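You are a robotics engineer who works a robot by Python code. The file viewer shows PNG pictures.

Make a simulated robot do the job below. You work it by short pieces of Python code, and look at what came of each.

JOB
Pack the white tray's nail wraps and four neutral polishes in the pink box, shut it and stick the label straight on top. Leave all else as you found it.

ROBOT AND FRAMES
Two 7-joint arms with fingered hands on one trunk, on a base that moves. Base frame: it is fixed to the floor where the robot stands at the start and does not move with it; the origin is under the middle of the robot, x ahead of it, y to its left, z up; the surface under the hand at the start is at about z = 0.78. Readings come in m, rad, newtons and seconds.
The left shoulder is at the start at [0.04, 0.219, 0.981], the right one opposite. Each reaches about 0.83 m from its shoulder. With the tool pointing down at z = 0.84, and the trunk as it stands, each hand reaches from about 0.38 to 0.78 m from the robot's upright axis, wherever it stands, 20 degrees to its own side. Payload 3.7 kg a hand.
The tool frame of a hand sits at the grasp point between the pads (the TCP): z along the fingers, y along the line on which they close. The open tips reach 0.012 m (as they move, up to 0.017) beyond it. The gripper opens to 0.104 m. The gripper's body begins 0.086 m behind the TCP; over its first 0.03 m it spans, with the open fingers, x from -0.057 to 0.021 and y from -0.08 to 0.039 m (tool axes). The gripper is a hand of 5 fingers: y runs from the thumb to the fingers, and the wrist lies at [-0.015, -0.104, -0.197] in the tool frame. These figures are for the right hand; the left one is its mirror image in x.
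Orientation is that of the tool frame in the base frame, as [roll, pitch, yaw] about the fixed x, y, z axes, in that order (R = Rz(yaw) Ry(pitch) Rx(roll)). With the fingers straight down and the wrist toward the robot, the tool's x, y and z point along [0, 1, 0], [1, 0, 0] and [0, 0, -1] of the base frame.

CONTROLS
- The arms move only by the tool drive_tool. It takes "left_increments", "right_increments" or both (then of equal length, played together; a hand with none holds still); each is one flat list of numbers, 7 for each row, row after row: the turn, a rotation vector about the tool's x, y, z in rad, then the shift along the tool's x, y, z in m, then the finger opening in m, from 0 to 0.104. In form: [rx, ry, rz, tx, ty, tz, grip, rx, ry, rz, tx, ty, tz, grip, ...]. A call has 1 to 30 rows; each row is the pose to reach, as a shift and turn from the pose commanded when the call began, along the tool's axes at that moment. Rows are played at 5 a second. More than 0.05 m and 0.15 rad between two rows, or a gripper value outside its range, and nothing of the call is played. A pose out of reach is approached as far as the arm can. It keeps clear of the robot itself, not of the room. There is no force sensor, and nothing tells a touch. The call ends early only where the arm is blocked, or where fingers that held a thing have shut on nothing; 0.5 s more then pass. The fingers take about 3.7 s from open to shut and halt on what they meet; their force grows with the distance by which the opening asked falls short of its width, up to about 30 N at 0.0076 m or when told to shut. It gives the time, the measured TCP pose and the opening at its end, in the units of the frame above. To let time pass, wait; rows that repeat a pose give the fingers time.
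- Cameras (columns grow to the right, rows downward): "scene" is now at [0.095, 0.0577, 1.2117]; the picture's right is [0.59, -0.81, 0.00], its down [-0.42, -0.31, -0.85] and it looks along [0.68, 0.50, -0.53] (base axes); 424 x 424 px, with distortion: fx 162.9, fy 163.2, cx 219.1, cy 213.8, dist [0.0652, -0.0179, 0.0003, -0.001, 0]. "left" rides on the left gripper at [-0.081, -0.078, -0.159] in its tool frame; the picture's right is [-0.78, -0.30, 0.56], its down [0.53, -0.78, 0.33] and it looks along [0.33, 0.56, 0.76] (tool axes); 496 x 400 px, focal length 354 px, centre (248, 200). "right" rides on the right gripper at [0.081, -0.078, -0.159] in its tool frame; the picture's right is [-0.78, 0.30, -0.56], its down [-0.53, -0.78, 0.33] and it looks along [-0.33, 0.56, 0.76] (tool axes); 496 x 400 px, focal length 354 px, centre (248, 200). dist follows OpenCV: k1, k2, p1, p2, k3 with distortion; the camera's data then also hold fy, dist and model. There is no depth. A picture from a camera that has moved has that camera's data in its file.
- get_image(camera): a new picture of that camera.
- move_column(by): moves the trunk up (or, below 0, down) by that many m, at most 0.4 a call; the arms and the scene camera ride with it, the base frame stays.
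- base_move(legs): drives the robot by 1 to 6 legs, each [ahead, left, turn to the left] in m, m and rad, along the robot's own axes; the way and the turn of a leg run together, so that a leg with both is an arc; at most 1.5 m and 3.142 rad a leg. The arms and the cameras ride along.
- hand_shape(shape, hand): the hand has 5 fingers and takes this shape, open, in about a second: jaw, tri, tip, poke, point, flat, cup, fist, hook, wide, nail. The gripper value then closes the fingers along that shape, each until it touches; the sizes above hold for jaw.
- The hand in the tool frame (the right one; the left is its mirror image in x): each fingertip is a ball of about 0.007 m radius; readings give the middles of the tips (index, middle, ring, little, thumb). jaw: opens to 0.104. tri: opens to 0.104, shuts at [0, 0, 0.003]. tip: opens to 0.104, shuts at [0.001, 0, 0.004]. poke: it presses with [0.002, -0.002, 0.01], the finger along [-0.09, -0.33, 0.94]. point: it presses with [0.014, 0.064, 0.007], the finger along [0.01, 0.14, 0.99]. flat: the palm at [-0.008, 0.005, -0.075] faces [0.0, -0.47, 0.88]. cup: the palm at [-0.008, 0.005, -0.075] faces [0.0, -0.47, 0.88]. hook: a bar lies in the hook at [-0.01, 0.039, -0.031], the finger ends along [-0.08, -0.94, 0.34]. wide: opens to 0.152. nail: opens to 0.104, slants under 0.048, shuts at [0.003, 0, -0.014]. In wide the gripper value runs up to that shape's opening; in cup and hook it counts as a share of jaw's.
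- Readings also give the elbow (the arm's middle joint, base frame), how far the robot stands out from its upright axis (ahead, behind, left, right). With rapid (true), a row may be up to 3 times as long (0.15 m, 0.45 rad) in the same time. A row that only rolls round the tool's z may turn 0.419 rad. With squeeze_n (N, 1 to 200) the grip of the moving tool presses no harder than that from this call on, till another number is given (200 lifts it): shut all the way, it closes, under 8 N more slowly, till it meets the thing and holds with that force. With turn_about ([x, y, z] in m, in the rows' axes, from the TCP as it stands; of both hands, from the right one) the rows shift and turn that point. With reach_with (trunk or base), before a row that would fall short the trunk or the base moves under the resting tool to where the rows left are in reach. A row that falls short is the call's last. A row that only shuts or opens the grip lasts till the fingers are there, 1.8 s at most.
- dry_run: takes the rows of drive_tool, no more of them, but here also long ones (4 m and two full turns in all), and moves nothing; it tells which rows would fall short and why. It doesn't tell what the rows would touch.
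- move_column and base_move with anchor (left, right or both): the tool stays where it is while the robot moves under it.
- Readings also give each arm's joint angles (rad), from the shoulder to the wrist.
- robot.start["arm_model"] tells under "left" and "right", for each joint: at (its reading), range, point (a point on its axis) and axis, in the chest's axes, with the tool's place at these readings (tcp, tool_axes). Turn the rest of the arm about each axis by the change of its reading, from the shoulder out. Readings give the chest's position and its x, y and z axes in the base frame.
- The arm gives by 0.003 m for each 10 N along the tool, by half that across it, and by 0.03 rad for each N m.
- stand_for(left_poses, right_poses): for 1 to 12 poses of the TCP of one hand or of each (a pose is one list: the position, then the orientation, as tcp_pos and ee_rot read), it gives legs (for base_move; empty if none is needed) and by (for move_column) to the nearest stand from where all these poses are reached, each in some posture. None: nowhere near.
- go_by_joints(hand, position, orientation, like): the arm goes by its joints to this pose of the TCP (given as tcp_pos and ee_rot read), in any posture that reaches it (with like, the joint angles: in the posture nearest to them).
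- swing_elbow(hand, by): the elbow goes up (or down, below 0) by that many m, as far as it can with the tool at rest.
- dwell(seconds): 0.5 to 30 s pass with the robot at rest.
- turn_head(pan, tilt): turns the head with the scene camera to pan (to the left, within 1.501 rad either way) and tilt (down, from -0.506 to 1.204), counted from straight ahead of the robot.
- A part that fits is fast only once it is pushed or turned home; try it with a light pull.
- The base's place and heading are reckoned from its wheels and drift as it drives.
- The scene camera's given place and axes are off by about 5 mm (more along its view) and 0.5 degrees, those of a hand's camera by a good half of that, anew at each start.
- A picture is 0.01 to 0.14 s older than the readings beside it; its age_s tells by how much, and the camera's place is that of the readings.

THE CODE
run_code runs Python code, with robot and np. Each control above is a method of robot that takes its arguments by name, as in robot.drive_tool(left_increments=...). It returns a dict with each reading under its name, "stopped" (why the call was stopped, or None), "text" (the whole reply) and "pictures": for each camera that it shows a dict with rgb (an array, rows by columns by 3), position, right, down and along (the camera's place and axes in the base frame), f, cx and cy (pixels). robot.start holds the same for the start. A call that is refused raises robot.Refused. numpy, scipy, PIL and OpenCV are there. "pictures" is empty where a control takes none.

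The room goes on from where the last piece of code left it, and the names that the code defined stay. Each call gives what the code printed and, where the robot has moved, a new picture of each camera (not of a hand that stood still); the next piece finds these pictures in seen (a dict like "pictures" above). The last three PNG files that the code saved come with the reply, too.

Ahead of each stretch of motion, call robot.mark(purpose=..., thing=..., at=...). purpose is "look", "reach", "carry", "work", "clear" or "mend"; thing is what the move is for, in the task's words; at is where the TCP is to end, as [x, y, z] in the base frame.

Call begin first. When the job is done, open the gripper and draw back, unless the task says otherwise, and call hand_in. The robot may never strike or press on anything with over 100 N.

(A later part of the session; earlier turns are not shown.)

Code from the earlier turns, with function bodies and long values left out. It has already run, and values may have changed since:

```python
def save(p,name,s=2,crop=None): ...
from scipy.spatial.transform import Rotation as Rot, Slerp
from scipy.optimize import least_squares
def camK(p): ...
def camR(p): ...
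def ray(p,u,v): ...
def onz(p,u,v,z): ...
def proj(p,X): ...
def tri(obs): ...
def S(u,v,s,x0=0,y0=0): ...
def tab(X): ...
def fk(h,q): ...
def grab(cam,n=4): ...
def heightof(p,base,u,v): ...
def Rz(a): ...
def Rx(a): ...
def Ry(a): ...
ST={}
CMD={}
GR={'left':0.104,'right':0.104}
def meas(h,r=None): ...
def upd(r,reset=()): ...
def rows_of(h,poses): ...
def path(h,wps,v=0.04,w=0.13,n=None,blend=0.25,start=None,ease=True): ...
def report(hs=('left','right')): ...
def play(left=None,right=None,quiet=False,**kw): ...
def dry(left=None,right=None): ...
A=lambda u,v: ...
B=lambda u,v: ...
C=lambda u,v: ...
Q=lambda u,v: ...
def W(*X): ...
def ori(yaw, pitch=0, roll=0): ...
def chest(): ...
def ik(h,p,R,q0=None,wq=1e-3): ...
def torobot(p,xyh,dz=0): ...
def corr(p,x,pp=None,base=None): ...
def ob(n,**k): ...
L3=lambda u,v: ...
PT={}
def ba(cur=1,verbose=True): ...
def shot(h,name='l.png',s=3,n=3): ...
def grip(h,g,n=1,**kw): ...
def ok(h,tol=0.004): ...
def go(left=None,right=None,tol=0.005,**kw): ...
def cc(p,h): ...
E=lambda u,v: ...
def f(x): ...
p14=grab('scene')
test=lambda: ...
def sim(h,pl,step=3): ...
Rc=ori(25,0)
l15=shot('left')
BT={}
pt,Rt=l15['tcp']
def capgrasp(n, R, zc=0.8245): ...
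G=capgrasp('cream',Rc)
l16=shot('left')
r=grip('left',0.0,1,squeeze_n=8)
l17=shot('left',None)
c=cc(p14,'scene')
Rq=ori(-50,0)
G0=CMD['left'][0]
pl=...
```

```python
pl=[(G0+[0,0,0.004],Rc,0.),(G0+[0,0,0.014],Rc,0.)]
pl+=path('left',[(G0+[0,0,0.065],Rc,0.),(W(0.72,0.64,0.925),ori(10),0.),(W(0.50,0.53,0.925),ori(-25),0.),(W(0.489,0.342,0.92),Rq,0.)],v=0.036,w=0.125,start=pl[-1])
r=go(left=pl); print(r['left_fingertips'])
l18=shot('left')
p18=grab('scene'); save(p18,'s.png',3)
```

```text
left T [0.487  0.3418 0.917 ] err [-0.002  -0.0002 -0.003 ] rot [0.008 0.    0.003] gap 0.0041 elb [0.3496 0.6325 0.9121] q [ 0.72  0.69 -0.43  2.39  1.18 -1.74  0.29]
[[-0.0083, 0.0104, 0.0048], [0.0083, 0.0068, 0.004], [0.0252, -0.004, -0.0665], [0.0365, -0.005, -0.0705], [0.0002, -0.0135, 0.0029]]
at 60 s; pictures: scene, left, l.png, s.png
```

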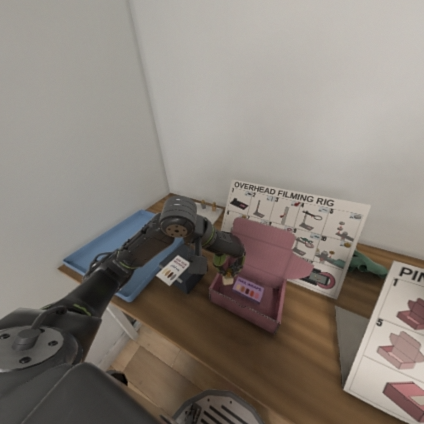

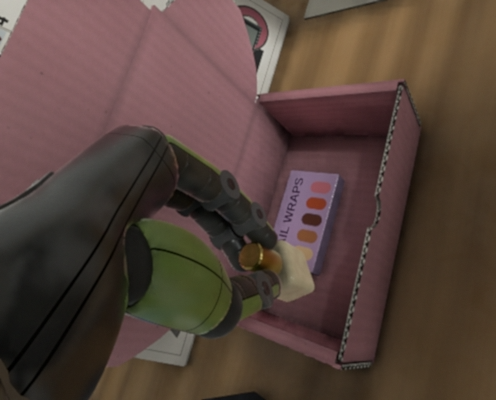

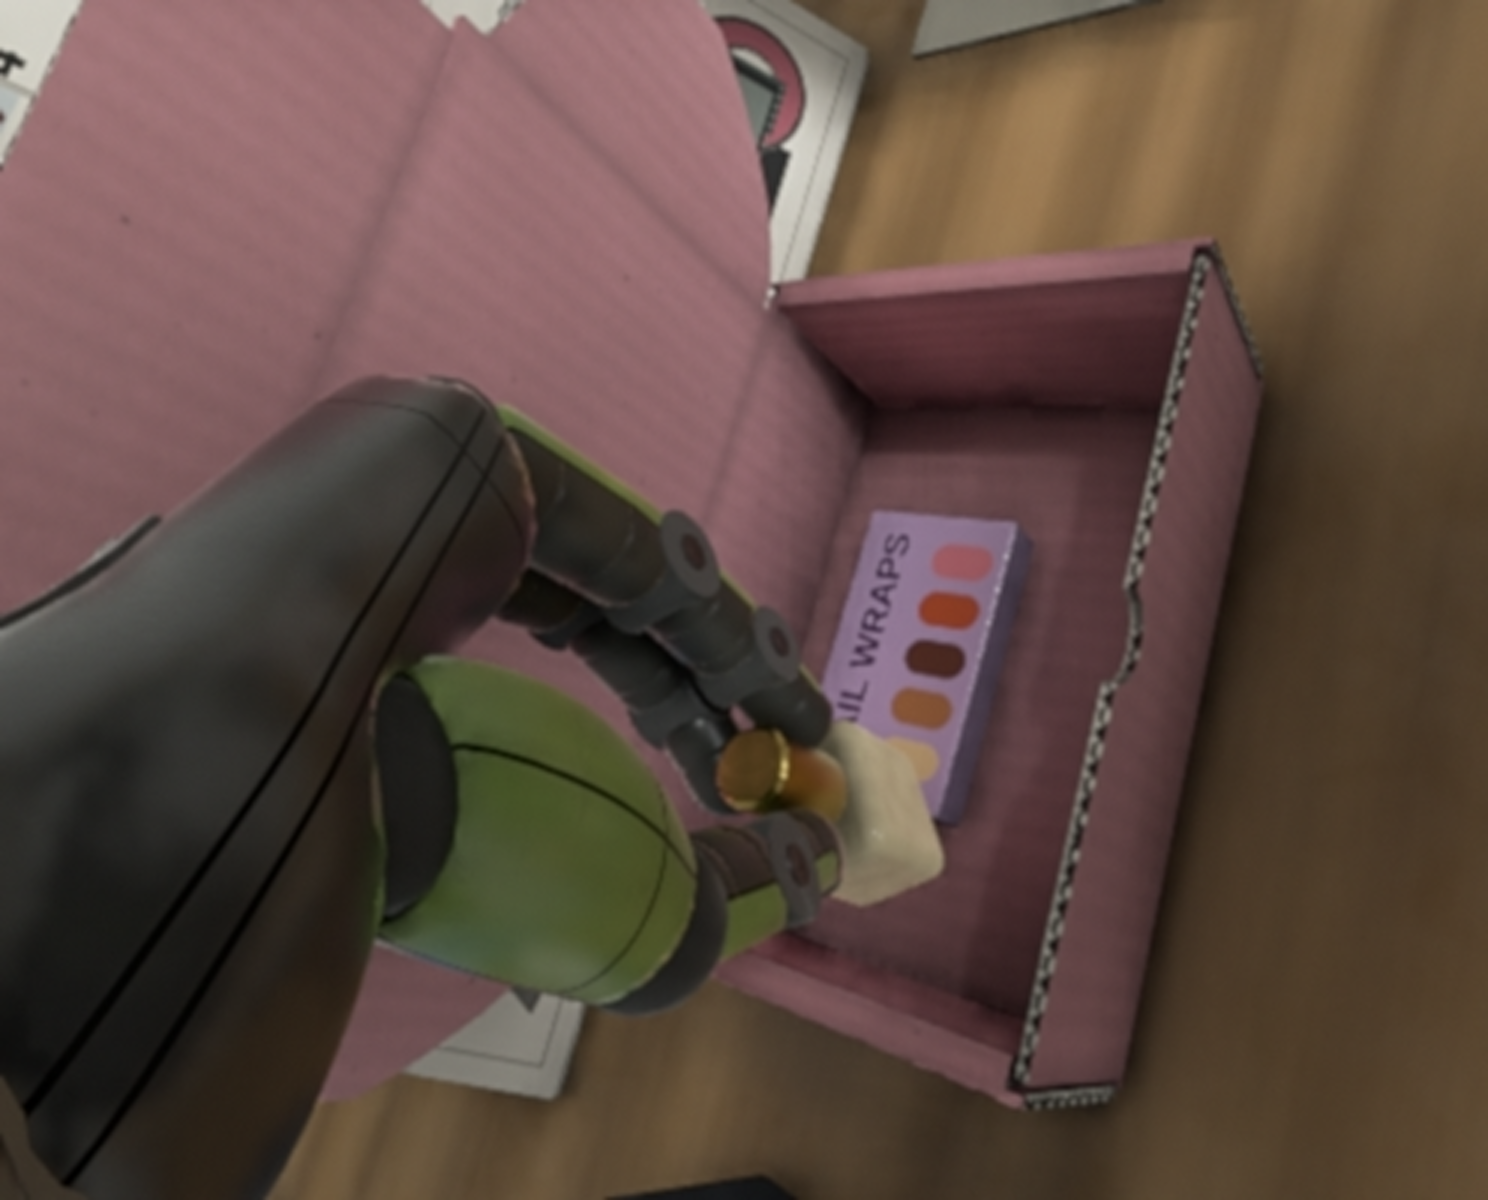

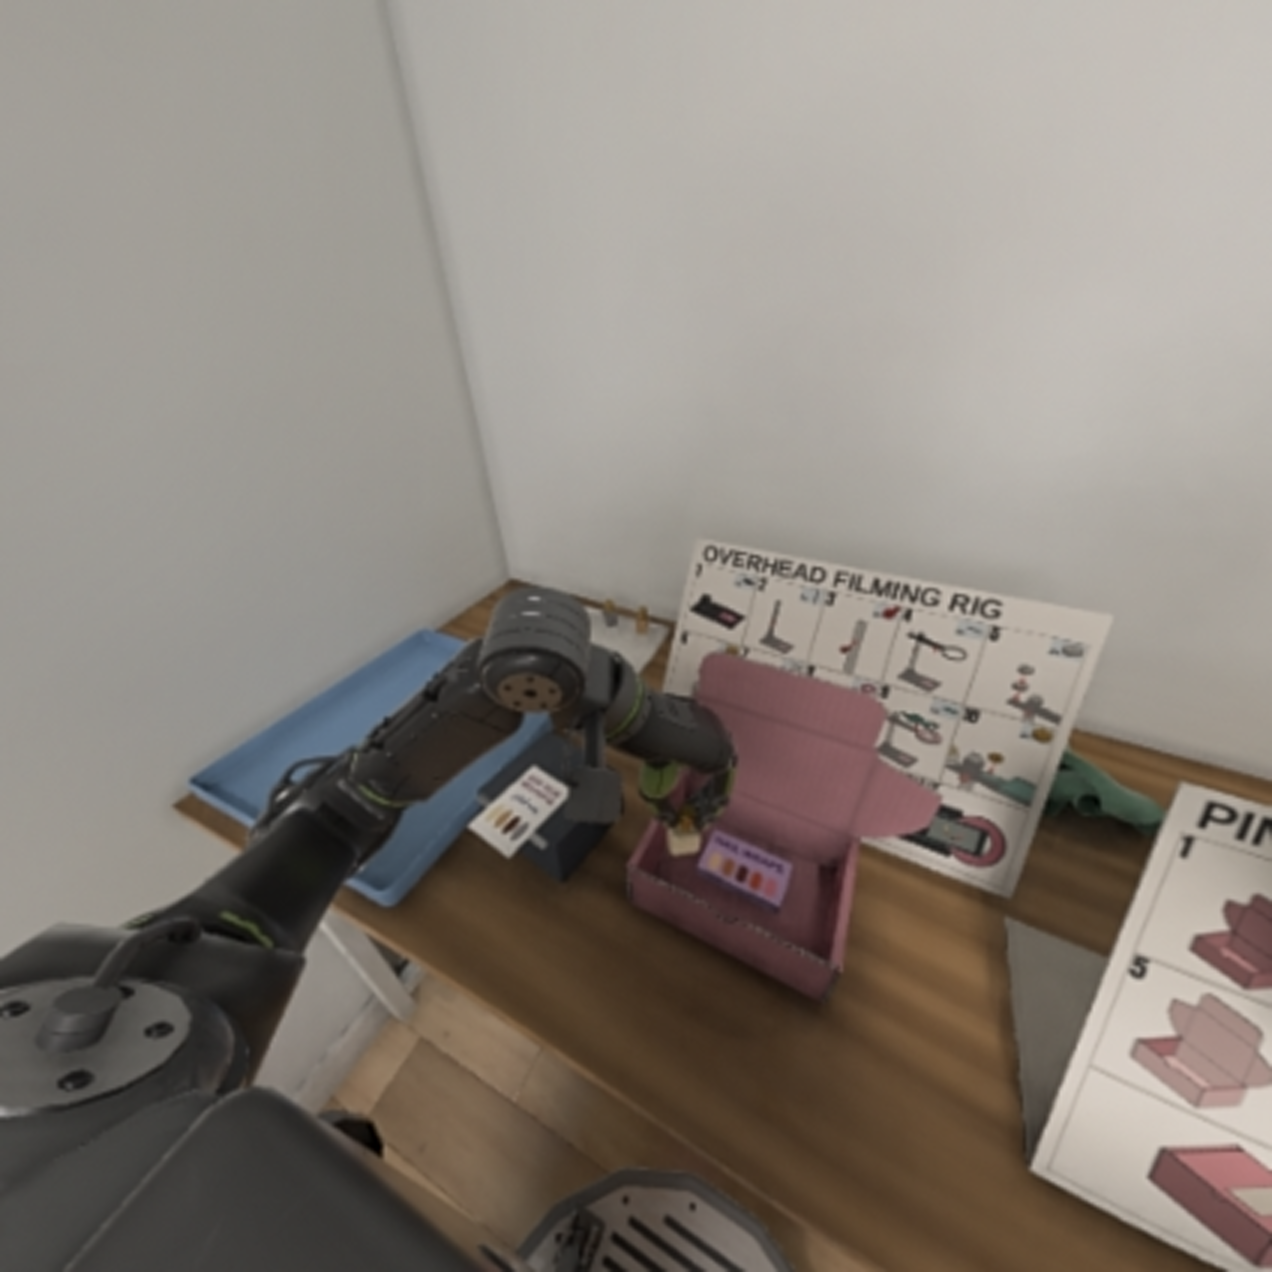

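```python
c=cc(l18,'left')
print('wraps',[tab(onz(c,*L3(*uv),0.7995)) for uv in [(874,511),(1018,523),(940,822)]])
print('top',[tab(onz(c,*L3(*uv),0.849)) for uv in [(1215,238),(1022,1107),(775,286),(1128,585),(1103,686),(1010,1070)]])
def swivel(h,q,p,R,zel):
    cpos,Rc_=chest(); pc=Rc_.T@(p-cpos); Rr=Rc_.T@R
    def f(x):
        a,b,pts,_=fk(h,x); return np.r_[a-pc,0.2*Rot.from_matrix(b@Rr.T).as_rotvec(),0.1*((Rc_@pts[3]+cpos)[2]-zel)]
    return least_squares(f,q).x
def run(h,q,pl):
    out=[]
    for x in pl:
        q,e,pts=ik(h,x[0],x[1],q); out.append((q,e,pts))
    return q,out
def outway(y,pre,R,start):
    return path('left',[(W(0.489,y,0.885),Rq,0.03),(W(0.495,0.46,0.90),ori(-35),0.03),(W(0.56,0.57,0.90),ori(-15),0.03),(pre+W(-0.07,-0.01,0.035),R,0.03),(pre,R,0.03)],v=0.038,w=0.125,start=start)
def inway(G0,R,y,Rq_,start):
    return path('left',[(G0+W(-0.004,0,0.062),R,0.),(W(0.72,0.64,0.925),ori(10,5),0.),(W(0.50,0.53,0.925),ori(-25,5),0.),(W(0.489,y+0.002,0.92),Rq_,0.)],v=0.036,w=0.125,start=start)
for zel in (0.96,0.99,1.03):
    q=swivel('left',np.array(ST['left_joint angles']),*meas('left'),zel); cur=(*meas('left'),0)
    for y,(n,X,R),y2 in [(0.34,('brown',(0.826,0.747),ori(15,8)),0.306),(0.306,('grey',(0.89,0.657),ori(17,15)),0.272),(0.272,('tan',(0.894,0.59),ori(12,13)),0.238)]:
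        a=path('left',[(W(0.489,y,0.828),Rq,0)],start=cur); q,o1=run('left',q,a)
        b=outway(y,W(*X,0.86),R,a[-1])+[(W(*X,0.828),R,0)]; q,o2=run('left',q,b)
        d=inway(b[-1][0],R,y2,Rq,b[-1]); q,o3=run('left',q,d); cur=d[-1]
        print(zel,n,'place elb',o1[-1][2][3].round(3),'pick q',o2[-1][0].round(2),'err',round(max(x[1] for x in o2+o3),4),'max q2',round(max(x[0][1] for x in o2+o3),2),'hover elb',o3[-1][2][3].round(3))
    q,o1=run('left',q,path('left',[(W(0.489,0.238,0.828),Rq,0)],start=cur)); print('  last',o1[-1][2][3].round(3))
```

```text
wraps [array([0.5571, 0.2431, 0.7995]), array([0.5074, 0.245 , 0.7995]), array([0.5099, 0.3348, 0.7995])]
top [array([0.4515, 0.1901, 0.849 ]), array([0.4548, 0.389 , 0.849 ]), array([0.5815, 0.1891, 0.849 ]), array([0.4551, 0.278 , 0.849 ]), array([0.456 , 0.3015, 0.849 ]), array([0.4587, 0.3832, 0.849 ])]
0.96 brown place elb [0.302 0.673 0.927] pick q [ 1.23  0.63 -0.58  0.39  0.85 -0.8  -0.15] err 0.0 max q2 1.63 hover elb [0.376 0.647 0.973]
0.96 grey place elb [0.335 0.657 0.934] pick q [ 1.28  0.44 -0.75  0.32  0.71 -0.62  0.17] err 0.0 max q2 1.6 hover elb [0.404 0.624 0.985]
0.96 tan place elb [0.367 0.635 0.94 ] pick q [ 1.25  0.44 -0.89  0.51  0.74 -0.71  0.3 ] err 0.0 max q2 1.59 hover elb [0.428 0.598 0.999]
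  last [0.397 0.609 0.95 ]
0.99 brown place elb [0.31  0.687 0.956] pick q [ 1.25  0.65 -0.73  0.39  0.98 -0.78 -0.13] err 0.0 max q2 1.61 hover elb [0.376 0.66  0.999]
0.99 grey place elb [0.343 0.667 0.958] pick q [ 1.29  0.45 -0.87  0.32  0.81 -0.6   0.19] err 0.0 max q2 1.59 hover elb [0.404 0.634 1.007]
0.99 tan place elb [0.374 0.642 0.96 ] pick q [ 1.27  0.45 -0.99  0.51  0.82 -0.69  0.32] err 0.0 max q2 1.59 hover elb [0.429 0.606 1.017]
  last [0.403 0.614 0.967]
1.03 brown place elb [0.32  0.699 0.994] pick q [ 1.29  0.67 -0.95  0.39  1.15 -0.75 -0.1 ] err 0.0 max q2 1.6 hover elb [0.374 0.673 1.034]
1.03 grey place elb [0.352 0.676 0.99 ] pick q [ 1.31  0.47 -1.05  0.32  0.94 -0.58  0.22] err 0.0 max q2 1.59 hover elb [0.404 0.644 1.036]
1.03 tan place elb [0.383 0.648 0.987] pick q [ 1.3   0.47 -1.14  0.51  0.92 -0.67  0.36] err 0.0 max q2 1.59 hover elb [0.43  0.613 1.042]
  last [0.41  0.618 0.99 ]
at 60 s; pictures: none, as the robot has not moved
```

```python
robot.mark(purpose="carry", thing="the cream polish", at=list(W(0.490,0.340,0.8285)))
r=upd(robot.swing_elbow(hand='left',by=0.06),('left',)); print(r['stopped']); report(('left',))
r=go(left=path('left',[(W(0.490,0.340,0.86),Rq,0.),(W(0.490,0.340,0.8285),Rq,0.)],v=0.016)); print(r['left_fingertips'])
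l19=shot('left')
```

```text
None
left T [0.4869 0.3415 0.9174] err [0. 0. 0.] rot [0. 0. 0.] gap 0.0058 elb [0.3472 0.6699 0.9691] q [ 0.89  0.88 -0.67  2.39  1.25 -1.51  0.38]
left T [0.4919 0.341  0.829 ] err [0.0019 0.001  0.0005] rot [ 0.001 -0.005  0.001] gap 0.0054 elb [0.305  0.6787 0.9363] q [ 0.64  0.92 -0.76  2.35  1.   -1.29  0.28]
[[-0.0095, 0.011, 0.004], [0.007, 0.0057, 0.0046], [0.0252, -0.004, -0.0665], [0.0365, -0.005, -0.0705], [0.0002, -0.0135, 0.0029]]
at 63 s; pictures: scene, left, l.png
```

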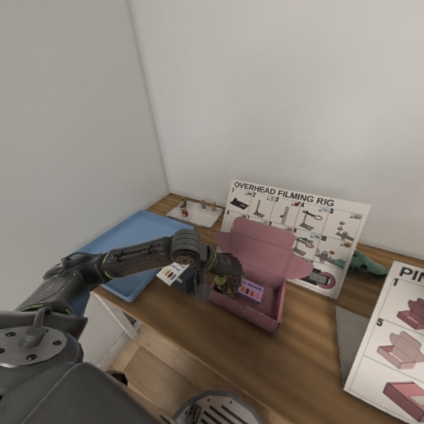

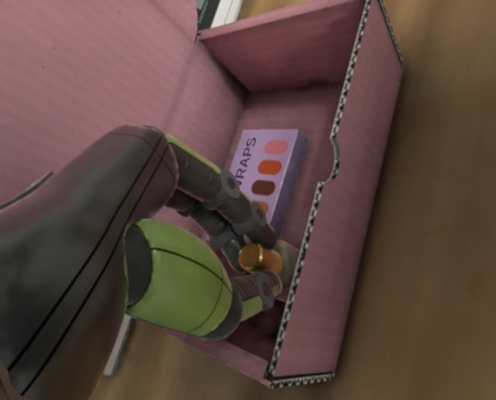

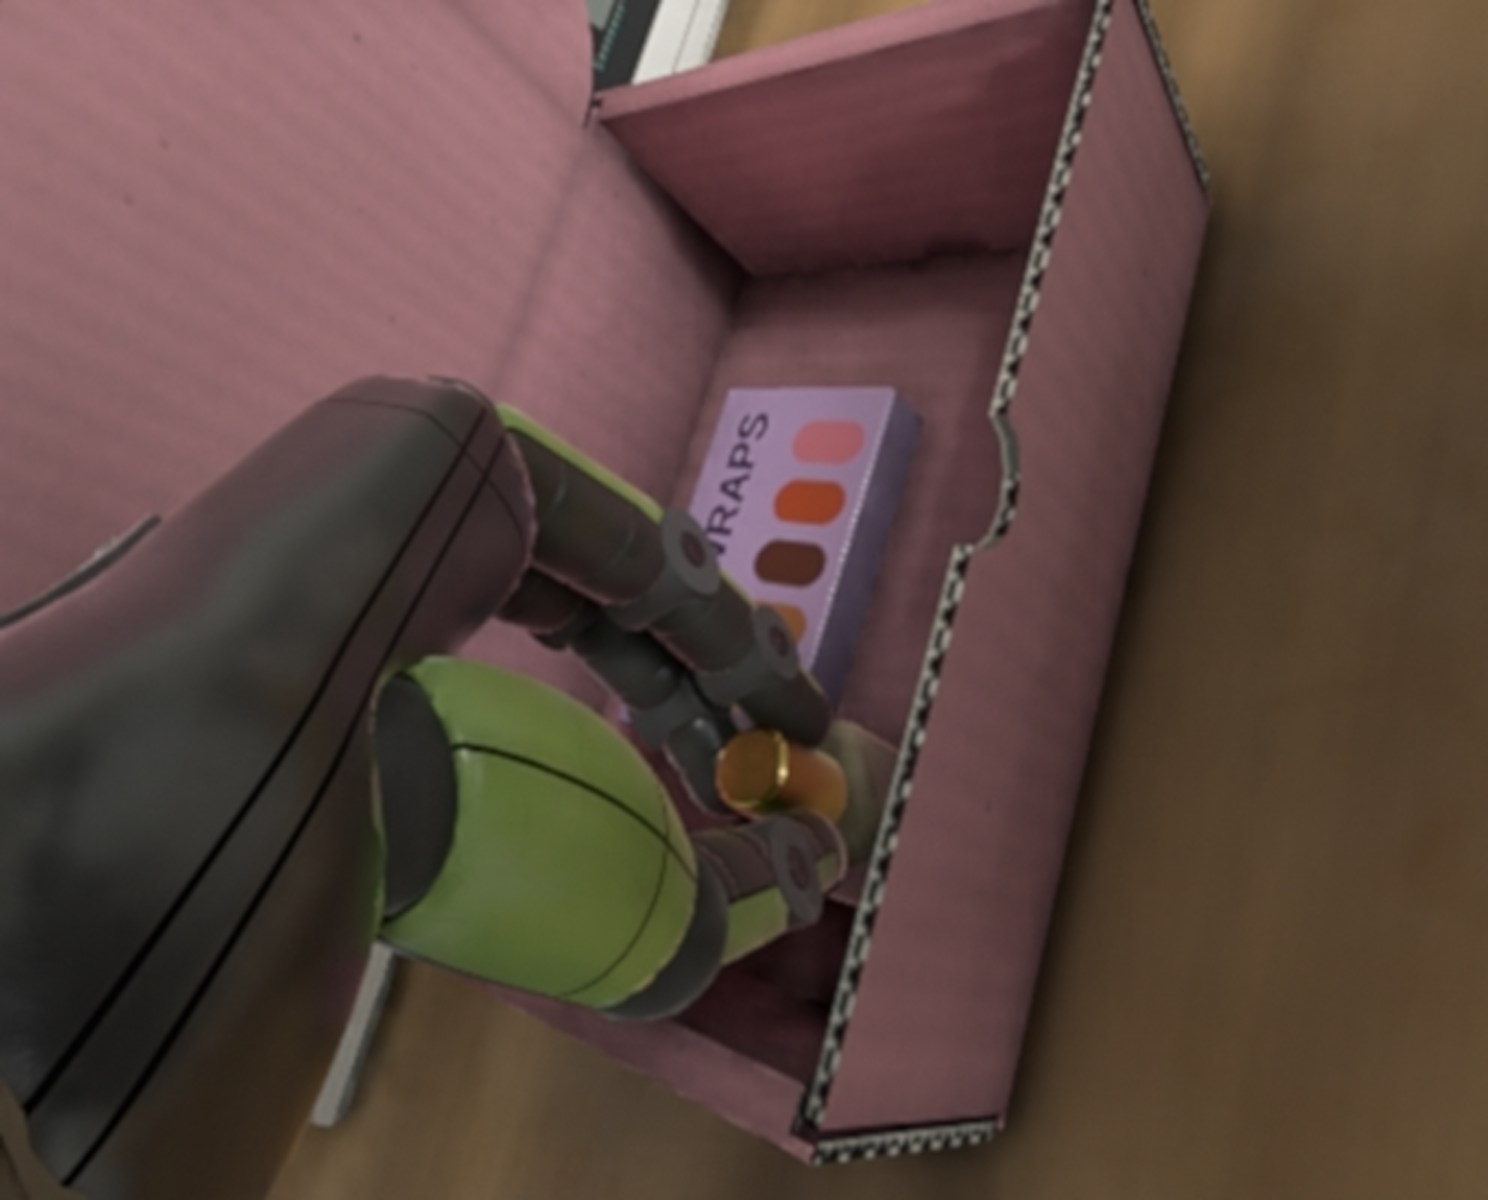

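```python
import re, json
def sync(h):
    def tips(d):
        t=robot.dry_run(**{h+'_increments':[0,0,0]+list(d)+[float(GR[h])]})['text']
        return np.array(json.loads(re.search(h+r' fingertips at the last pose[^:]*: (\[\[.*?\]\])',t).group(1))).mean(0)
    t0=tips([0,0,0]); ex=(tips([1.5,0,0])-t0)/1.5; ey=(tips([0,1.5,0])-t0)/1.5
    R=np.array([ex,ey,np.cross(ex,ey)]).T; U,_,Vt=np.linalg.svd(R); R=U@Vt
    p=t0-R@np.mean(ST[h+'_fingertips'],0)
    print('sync',h,tab(p-CMD[h][0]),Rot.from_matrix(R@CMD[h][1].T).as_rotvec())
    CMD[h]=(p,R)
sync('left')
def outway(pre,R,gp=0.028):
    p,Rn=CMD['left']; y=tab(p)[1]
    st=(p,Rn,0.026)
    a=path('left',[(p+[0,0,0.06],Rn,0.026),(W(0.495,max(y+0.1,0.40),0.905),ori(-38),gp),(W(0.53,0.52,0.905),ori(-22),gp),(pre+W(-0.08,-0.02,0.04),R,gp),(pre,R,gp)],v=0.038,w=0.125,start=st)
    return [st]+a
BT['brown']=np.array([0.8255,0.7474,0.8345])
Rb=ori(5,10)
pre=capgrasp('brown',Rb)+[0,0,0.033]
pl=outway(pre,Rb,0.026); sim('left',pl+[(capgrasp('brown',Rb),Rb,0)],4)
t=dry(left=pl+[(capgrasp('brown',Rb),Rb,0.026)])
if 'fall short' not in t:
    robot.mark(purpose="clear", thing="the cream polish", at=list(pl[4][0]))
    play(left=pl[:1],quiet=True)
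    robot.mark(purpose="reach", thing="the brown polish", at=list(capgrasp('brown',Rb)))
    r=go(left=pl[1:])
    l20=shot('left'); c=cc(l20,'left'); print({n:((proj(c,W(BT[n]))[0]+.5)*3-.5).round() for n in ('grey','tan','brown','teal')})
    p20=grab('scene'); save(p20,'s.png',7,(145,195,335,345))
```

```text
sync left [0.0017 0.001  0.0006] [-0.0025 -0.0023 -0.0021]
[0.492 0.341 0.829] [ 0.63  0.93 -0.76  2.35  1.01 -1.28  0.27] 0.0 elb [0.305 0.679 0.937] wr [0.436 0.431 1.026] cam [0.379 0.349 0.988]
[0.494 0.395 0.898] [ 0.72  1.11 -0.58  2.4   1.26 -1.33  0.32] 0.0 elb [0.287 0.713 0.988] wr [0.428 0.478 1.095] cam [0.381 0.39  1.057]
[0.542 0.53  0.905] [ 0.56  1.49 -0.48  2.2   1.34 -1.05  0.36] 0.0 elb [0.209 0.749 1.07 ] wr [0.448 0.582 1.101] cam [0.439 0.482 1.063]
[0.648 0.634 0.903] [ 0.68  1.28 -0.49  1.75  1.22 -1.08  0.22] 0.0 elb [0.251 0.735 1.026] wr [0.527 0.662 1.089] cam [0.545 0.563 1.053]
[0.757 0.727 0.893] [ 0.97  0.98 -0.56  1.12  1.06 -1.02 -0.01] 0.0 elb [0.338 0.69  1.001] wr [0.62  0.731 1.069] cam [0.66  0.638 1.036]
[0.824 0.747 0.828] [ 1.28  0.63 -0.56  0.27  1.1  -0.79 -0.54] 0.0 elb [0.43  0.609 1.031] wr [0.686 0.75  1.004] cam [0.727 0.657 0.971]
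every row is in reach
left fingertips at the last pose, as now bent (base frame): [[0.649, 0.907, 0.826], [0.64, 0.922, 0.826], [0.614, 0.931, 0.893], [0.608, 0.942, 0.897], [0.624, 0.908, 0.823]]
left T [0.8258 0.7468 0.86  ] err [ 0.0014 -0.0002 -0.0014] rot [0.    0.003 0.003] gap 0.0266 elb [0.4213 0.6215 1.0324] q [ 1.28  0.66 -0.53  0.4   1.   -0.88 -0.43]
{'grey': array([1161.,  366.]), 'tan': array([1508.,  141.]), 'brown': array([846., 832.]), 'teal': array([724., 710.])}
at 69 s; pictures: scene, left, l.png, s.png
```

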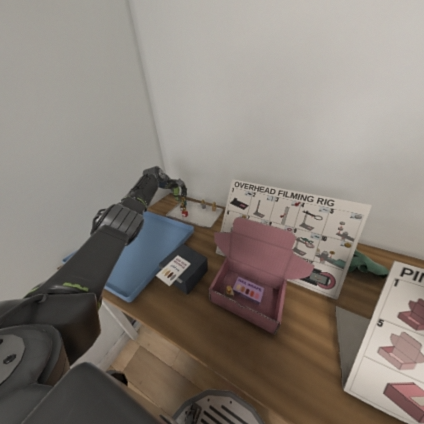

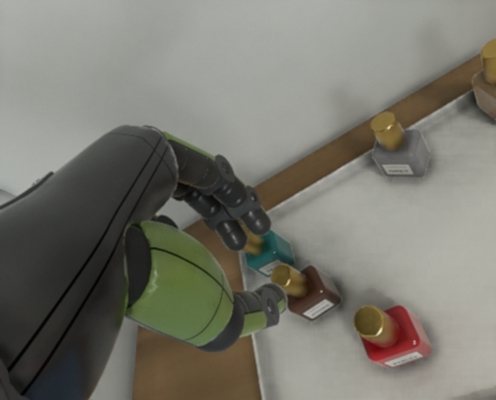

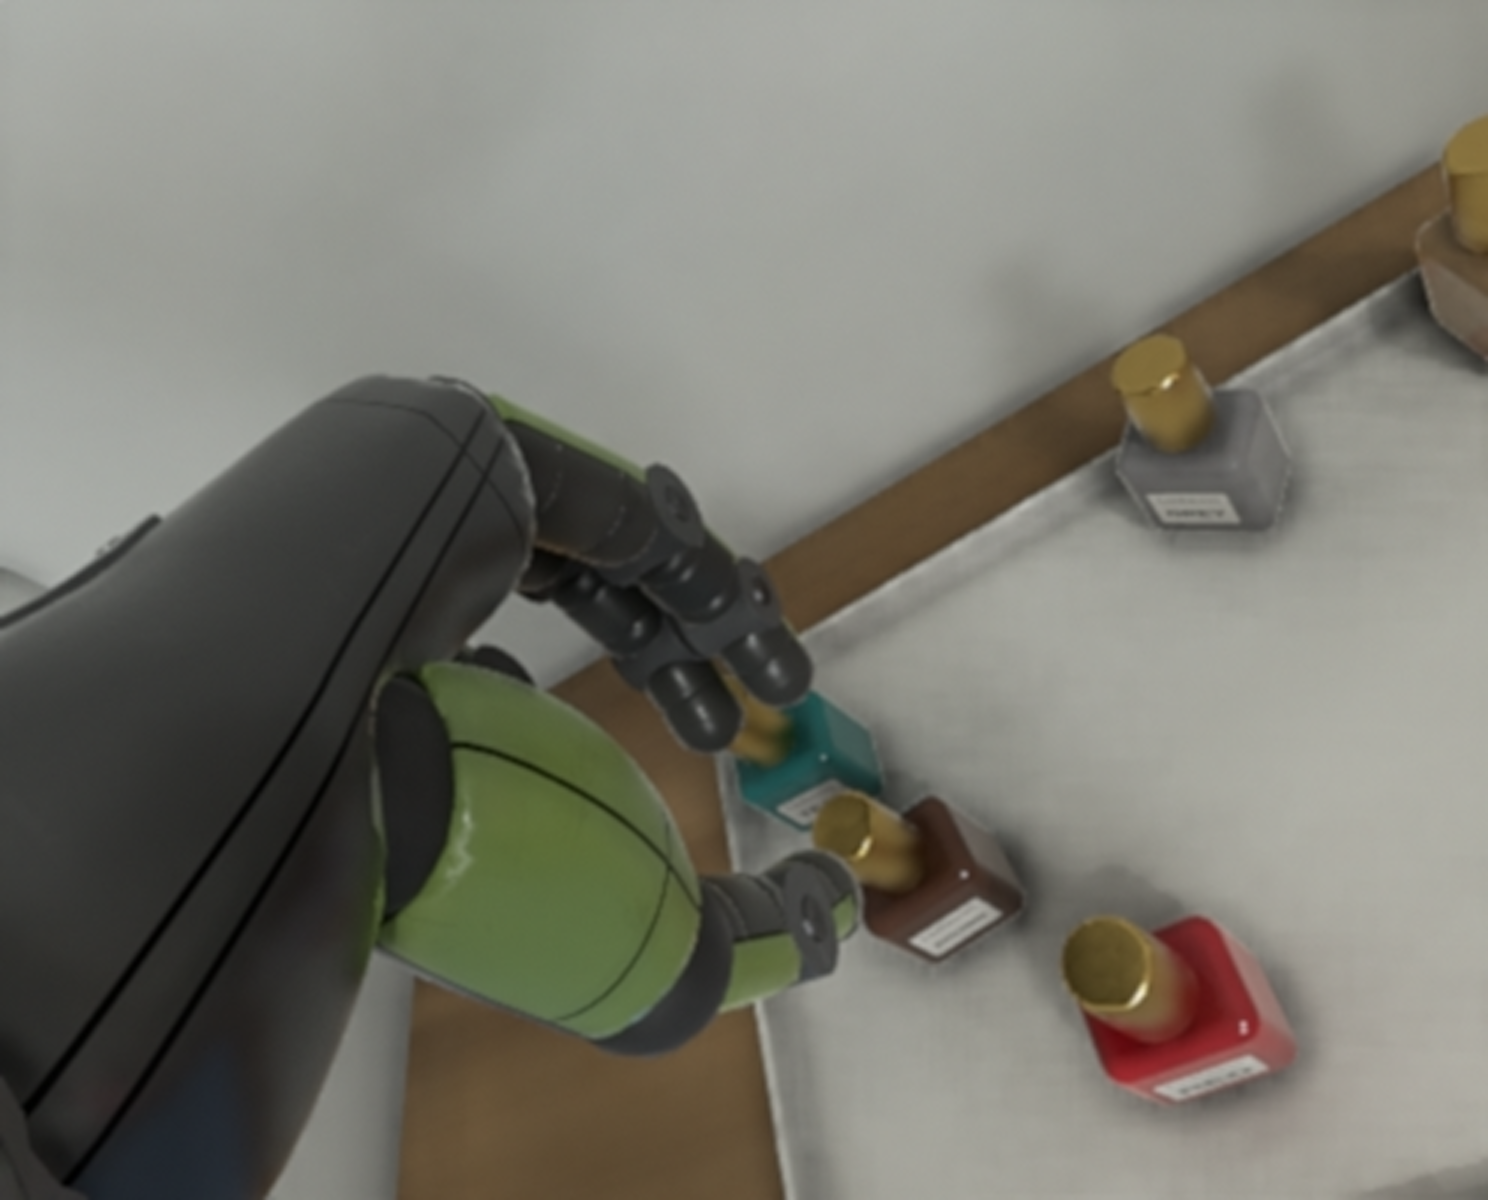

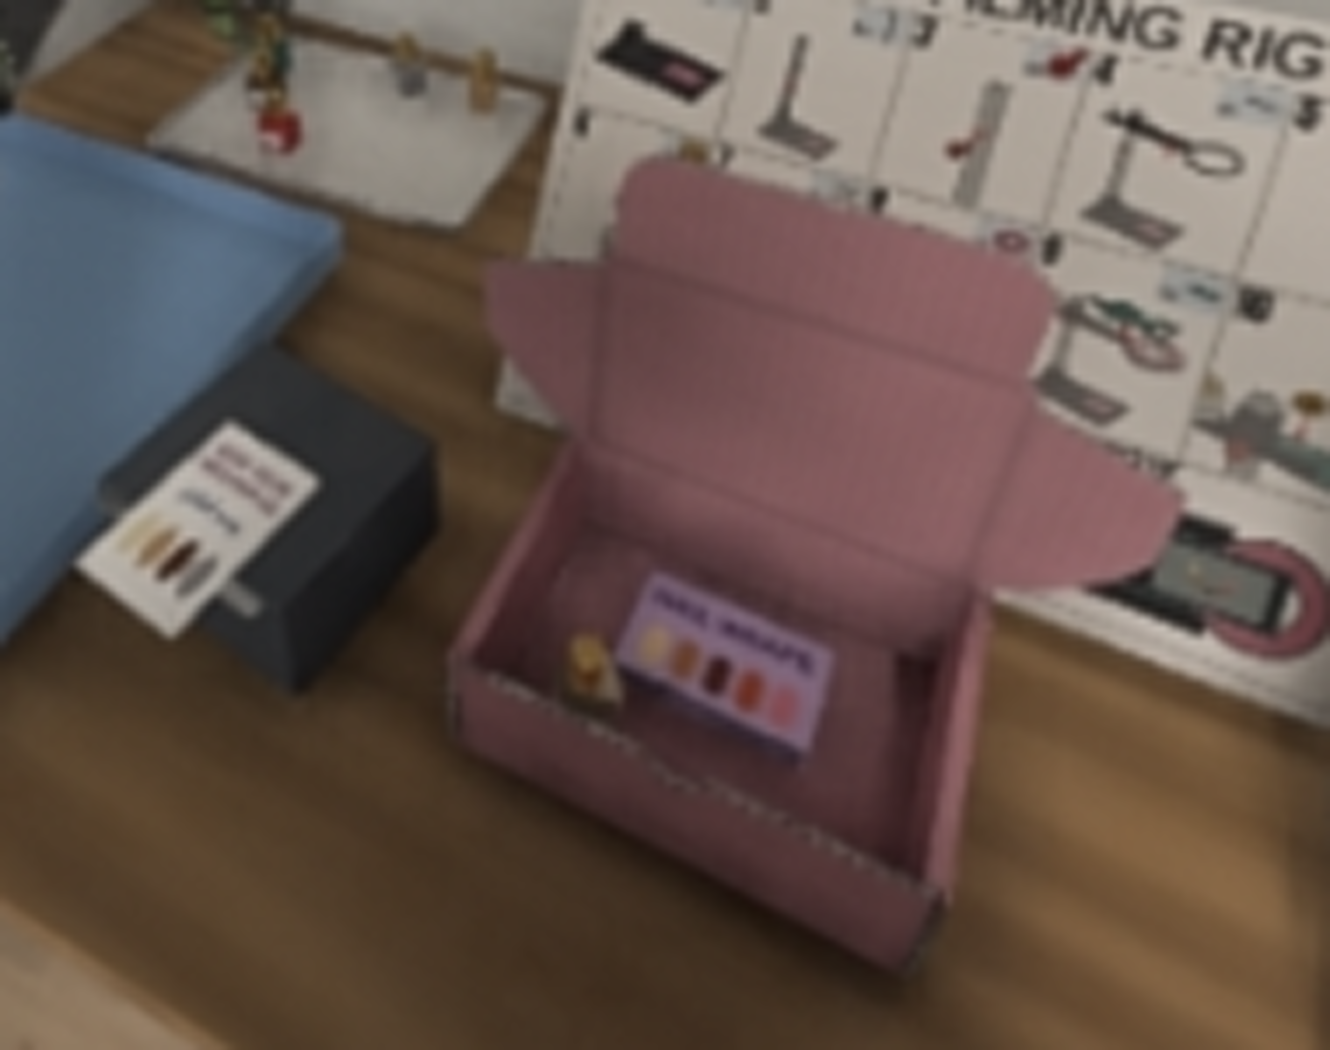

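```python
for n,uv in dict(brown=(843,824),grey=(1151,364),red=(1107,963)).items(): print(n,tab(onz(c,*L3(*uv),0.8345)))
BT['brown']=tab(onz(c,*L3(843,824),0.8345)); BT['red']=tab(onz(c,*L3(1107,963),0.8345))
Rb=ori(7,10); G=capgrasp('brown',Rb)
robot.mark(purpose="reach", thing="the brown polish", at=list(G))
r=go(left=path('left',[(G+[0,0,0.02],Rb,0.026),(G,Rb,0.026)],v=0.013),tol=0.003)
l21=shot('left',None); save(l21,'a.png',5,(170,150,370,350))
c=cc(l21,'left'); print((proj(c,W(BT['brown']))[0]+.5-[170,150])*5-.5)
p_,R_=meas('left'); off=R_.T@(W(BT['brown'][0],BT['brown'][1],0.8245)-p_); print('cap in tool',off)
if abs(off[0])<0.0025 and abs(off[1])<0.004:
    r=grip('left',0.0,1,squeeze_n=8); print(r['left_fingertips'])
    l22=shot('left',None); save(l22,'b.png',5,(170,150,370,350))
```

```text
brown [0.8274 0.7476 0.8345]
grey [0.8923 0.6584 0.8345]
red [0.7859 0.7079 0.8345]
left T [0.8264 0.7479 0.8282] err [ 0.0002  0.0007 -0.0002] rot [0.001 0.003 0.   ] gap 0.0266 elb [0.4243 0.6153 1.0192] q [ 1.23  0.64 -0.52  0.36  1.   -0.8  -0.42]
[388.4086 515.5122]
cap in tool [-0.0004  0.0003  0.0038]
left T [0.8265 0.7479 0.8285] err [0.0002 0.0007 0.0001] rot [-0.001  0.004  0.   ] gap 0.0066 elb [0.4251 0.614  1.0209] q [ 1.24  0.64 -0.52  0.36  1.   -0.8  -0.42]
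[[-0.009, 0.0118, 0.0043], [0.0093, 0.0093, 0.0043], [0.025, -0.007, -0.0605], [0.036, -0.0082, -0.0666], [-0.0001, -0.0121, 0.0029]]
at 73 s; pictures: scene, left, a.png, b.png
```

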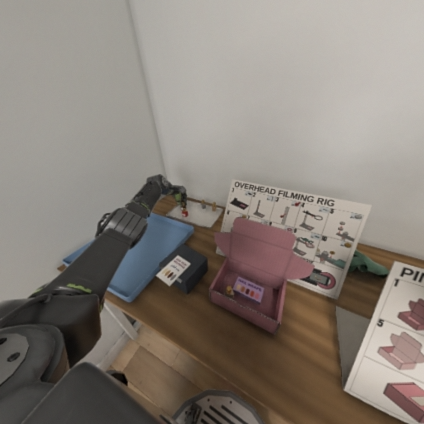

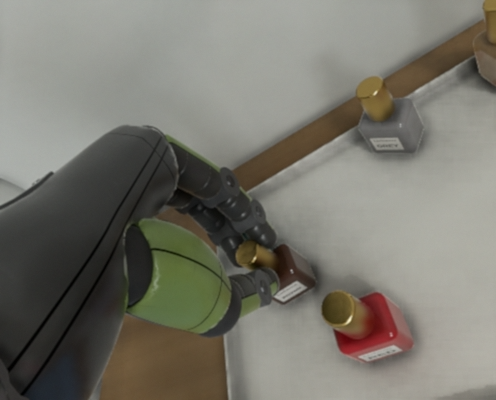

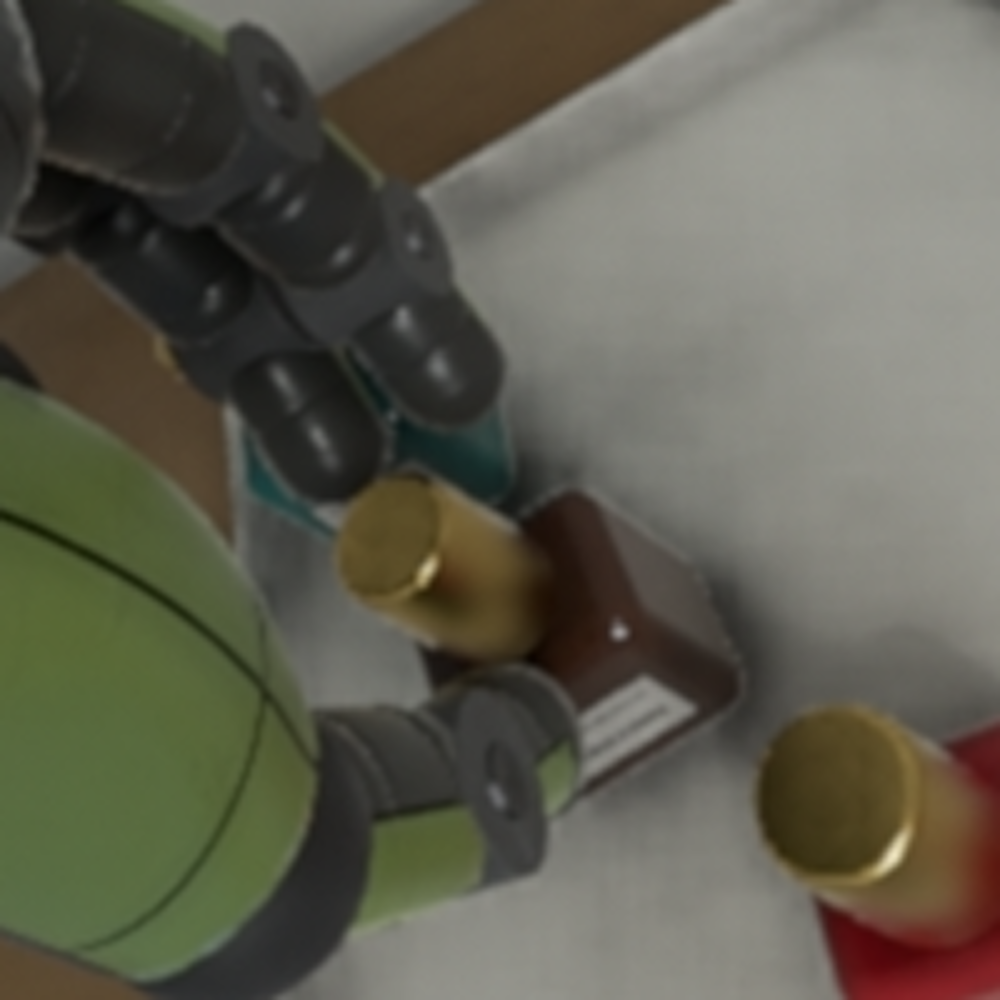

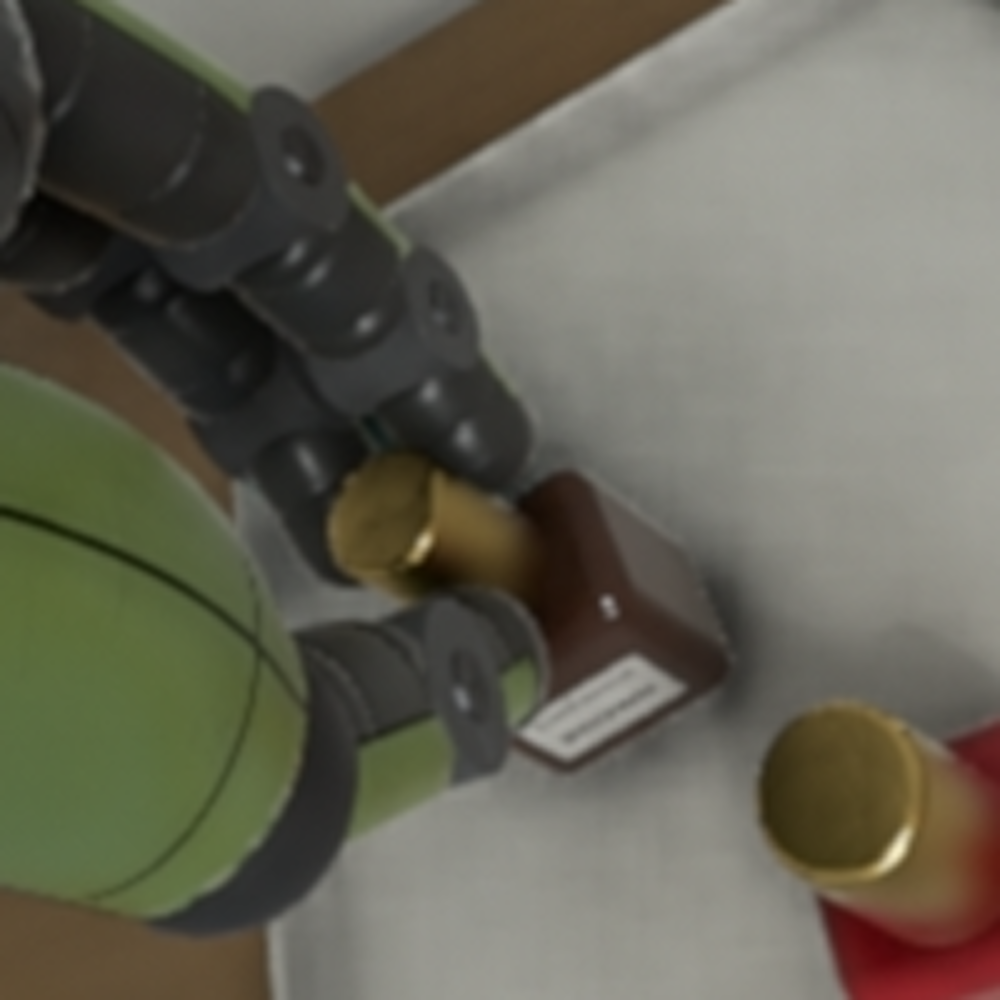

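```python
def carry(name,y,Rq_):
    G0,R=CMD['left']
    robot.mark(purpose="carry", thing=name, at=list(W(0.490,y,0.8285)))
    pl=[(G0+[0,0,0.004],R,0.),(G0+[0,0,0.015],R,0.)]
    sl=Slerp([0,1],Rot.from_matrix([R,Rq_]))
    pl+=path('left',[(G0+W(-0.003,0,0.058),R,0.),(G0+W(-0.035,-0.008,0.092),R,0.),(W(0.69,0.62,0.925),sl(0.25).as_matrix(),0.),(W(0.515,0.52,0.925),sl(0.65).as_matrix(),0.),(W(0.490,y+0.035,0.922),Rq_,0.),(W(0.490,y,0.90),Rq_,0.)],v=0.036,w=0.125,start=pl[-1])
    r=go(left=pl); print(r['left_fingertips'])
Rq=ori(-55,10)
carry("the brown polish",0.306,Rq)
l23=shot('left'); save(l23,'b.png',5,(170,150,370,350))
```

```text
left T [0.4923 0.306  0.9006] err [ 0.0023 -0.      0.0006] rot [-0.004  0.001  0.001] gap 0.0064 elb [0.3269 0.6675 0.9438] q [ 0.73  0.88 -0.66  2.42  1.13 -1.27  0.28]
[[-0.0093, 0.0096, 0.0045], [0.0093, 0.0093, 0.0043], [0.0246, -0.0051, -0.0651], [0.0381, -0.0059, -0.0708], [0.0018, -0.0124, 0.0033]]
at 78 s; pictures: scene, left, l.png, b.png
```

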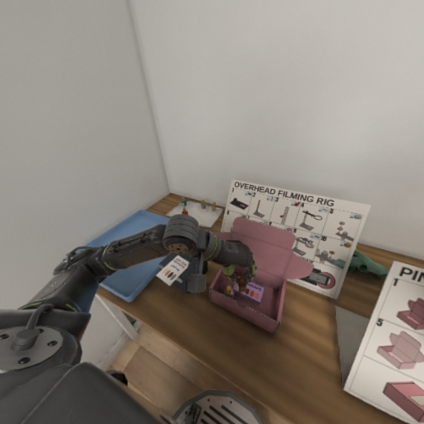

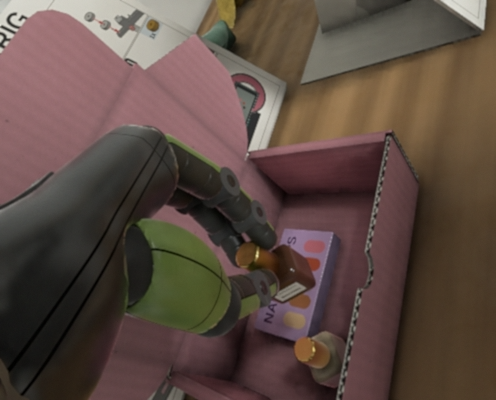

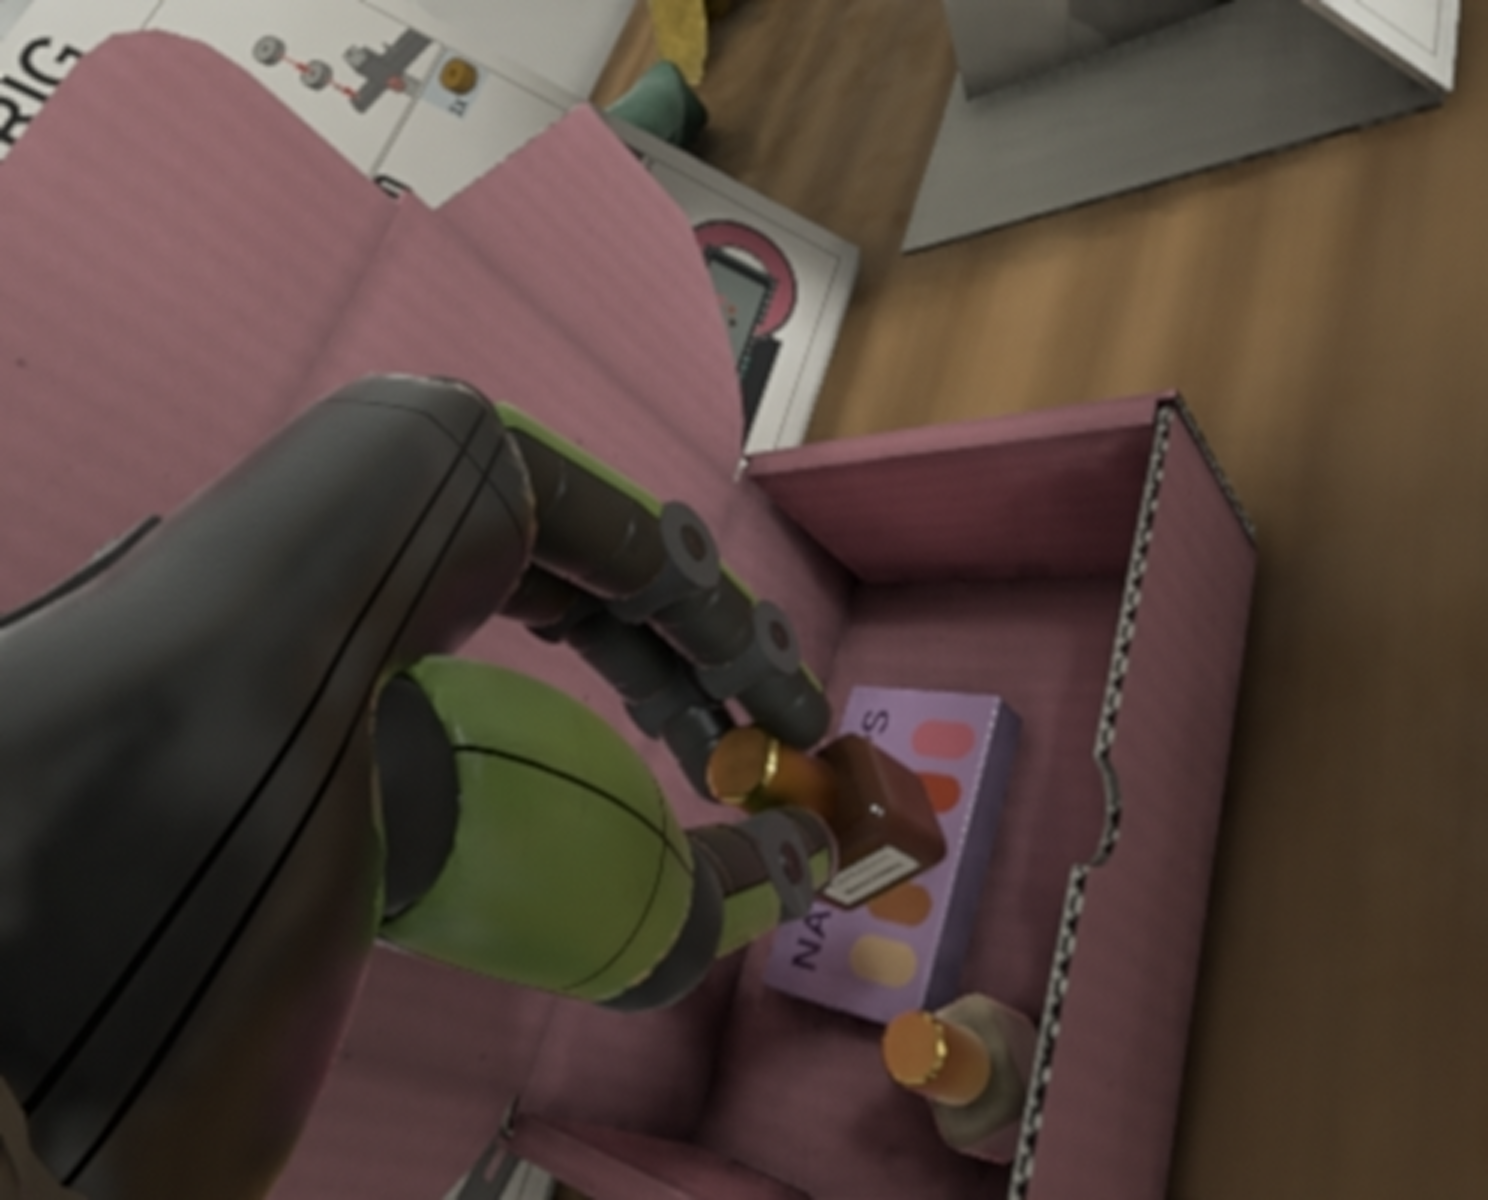

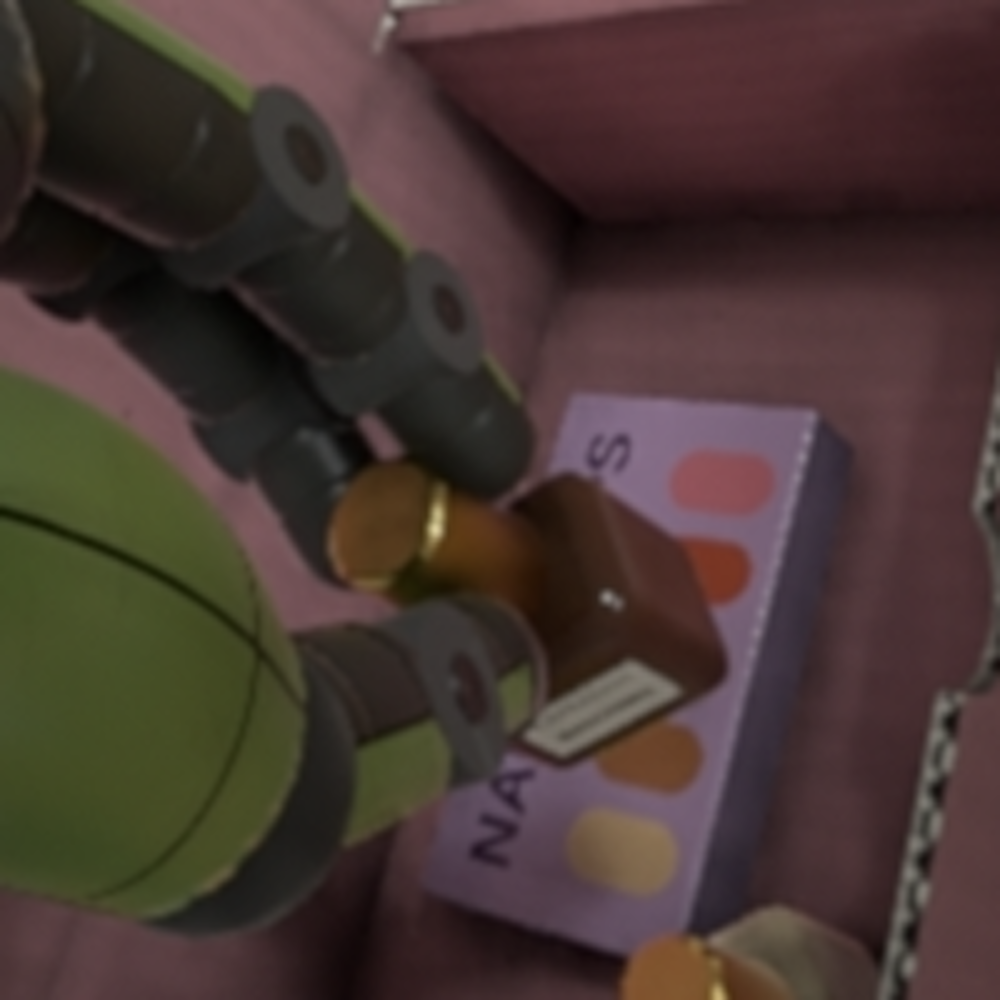

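```python
c=cc(l23,'left'); print('cream',tab(onz(c,*L3(913,1049),0.8345)),'wraps',tab(onz(c,*L3(1001,697),0.7995)))
r=go(left=path('left',[(W(0.4878,0.3055,0.86),Rq,0.),(W(0.4878,0.3055,0.828),Rq,0.)],v=0.016)); print(r['left_fingertips'])
l24=shot('left',s=2)
```

```text
cream [0.4899 0.3391 0.8345] wraps [0.5077 0.2451 0.7995]
left T [0.488  0.3042 0.8279] err [ 0.0002 -0.0013 -0.0001] rot [-0.004 -0.     0.002] gap 0.0058 elb [0.2897 0.6761 0.9168] q [ 0.52  0.9  -0.74  2.38  0.94 -1.09  0.2 ]
[[-0.0095, 0.0111, 0.0036], [0.0089, 0.0086, 0.003], [0.0246, -0.0051, -0.0651], [0.0381, -0.0059, -0.0708], [0.0005, -0.0117, 0.0028]]
at 80 s; pictures: scene, left, l.png
```

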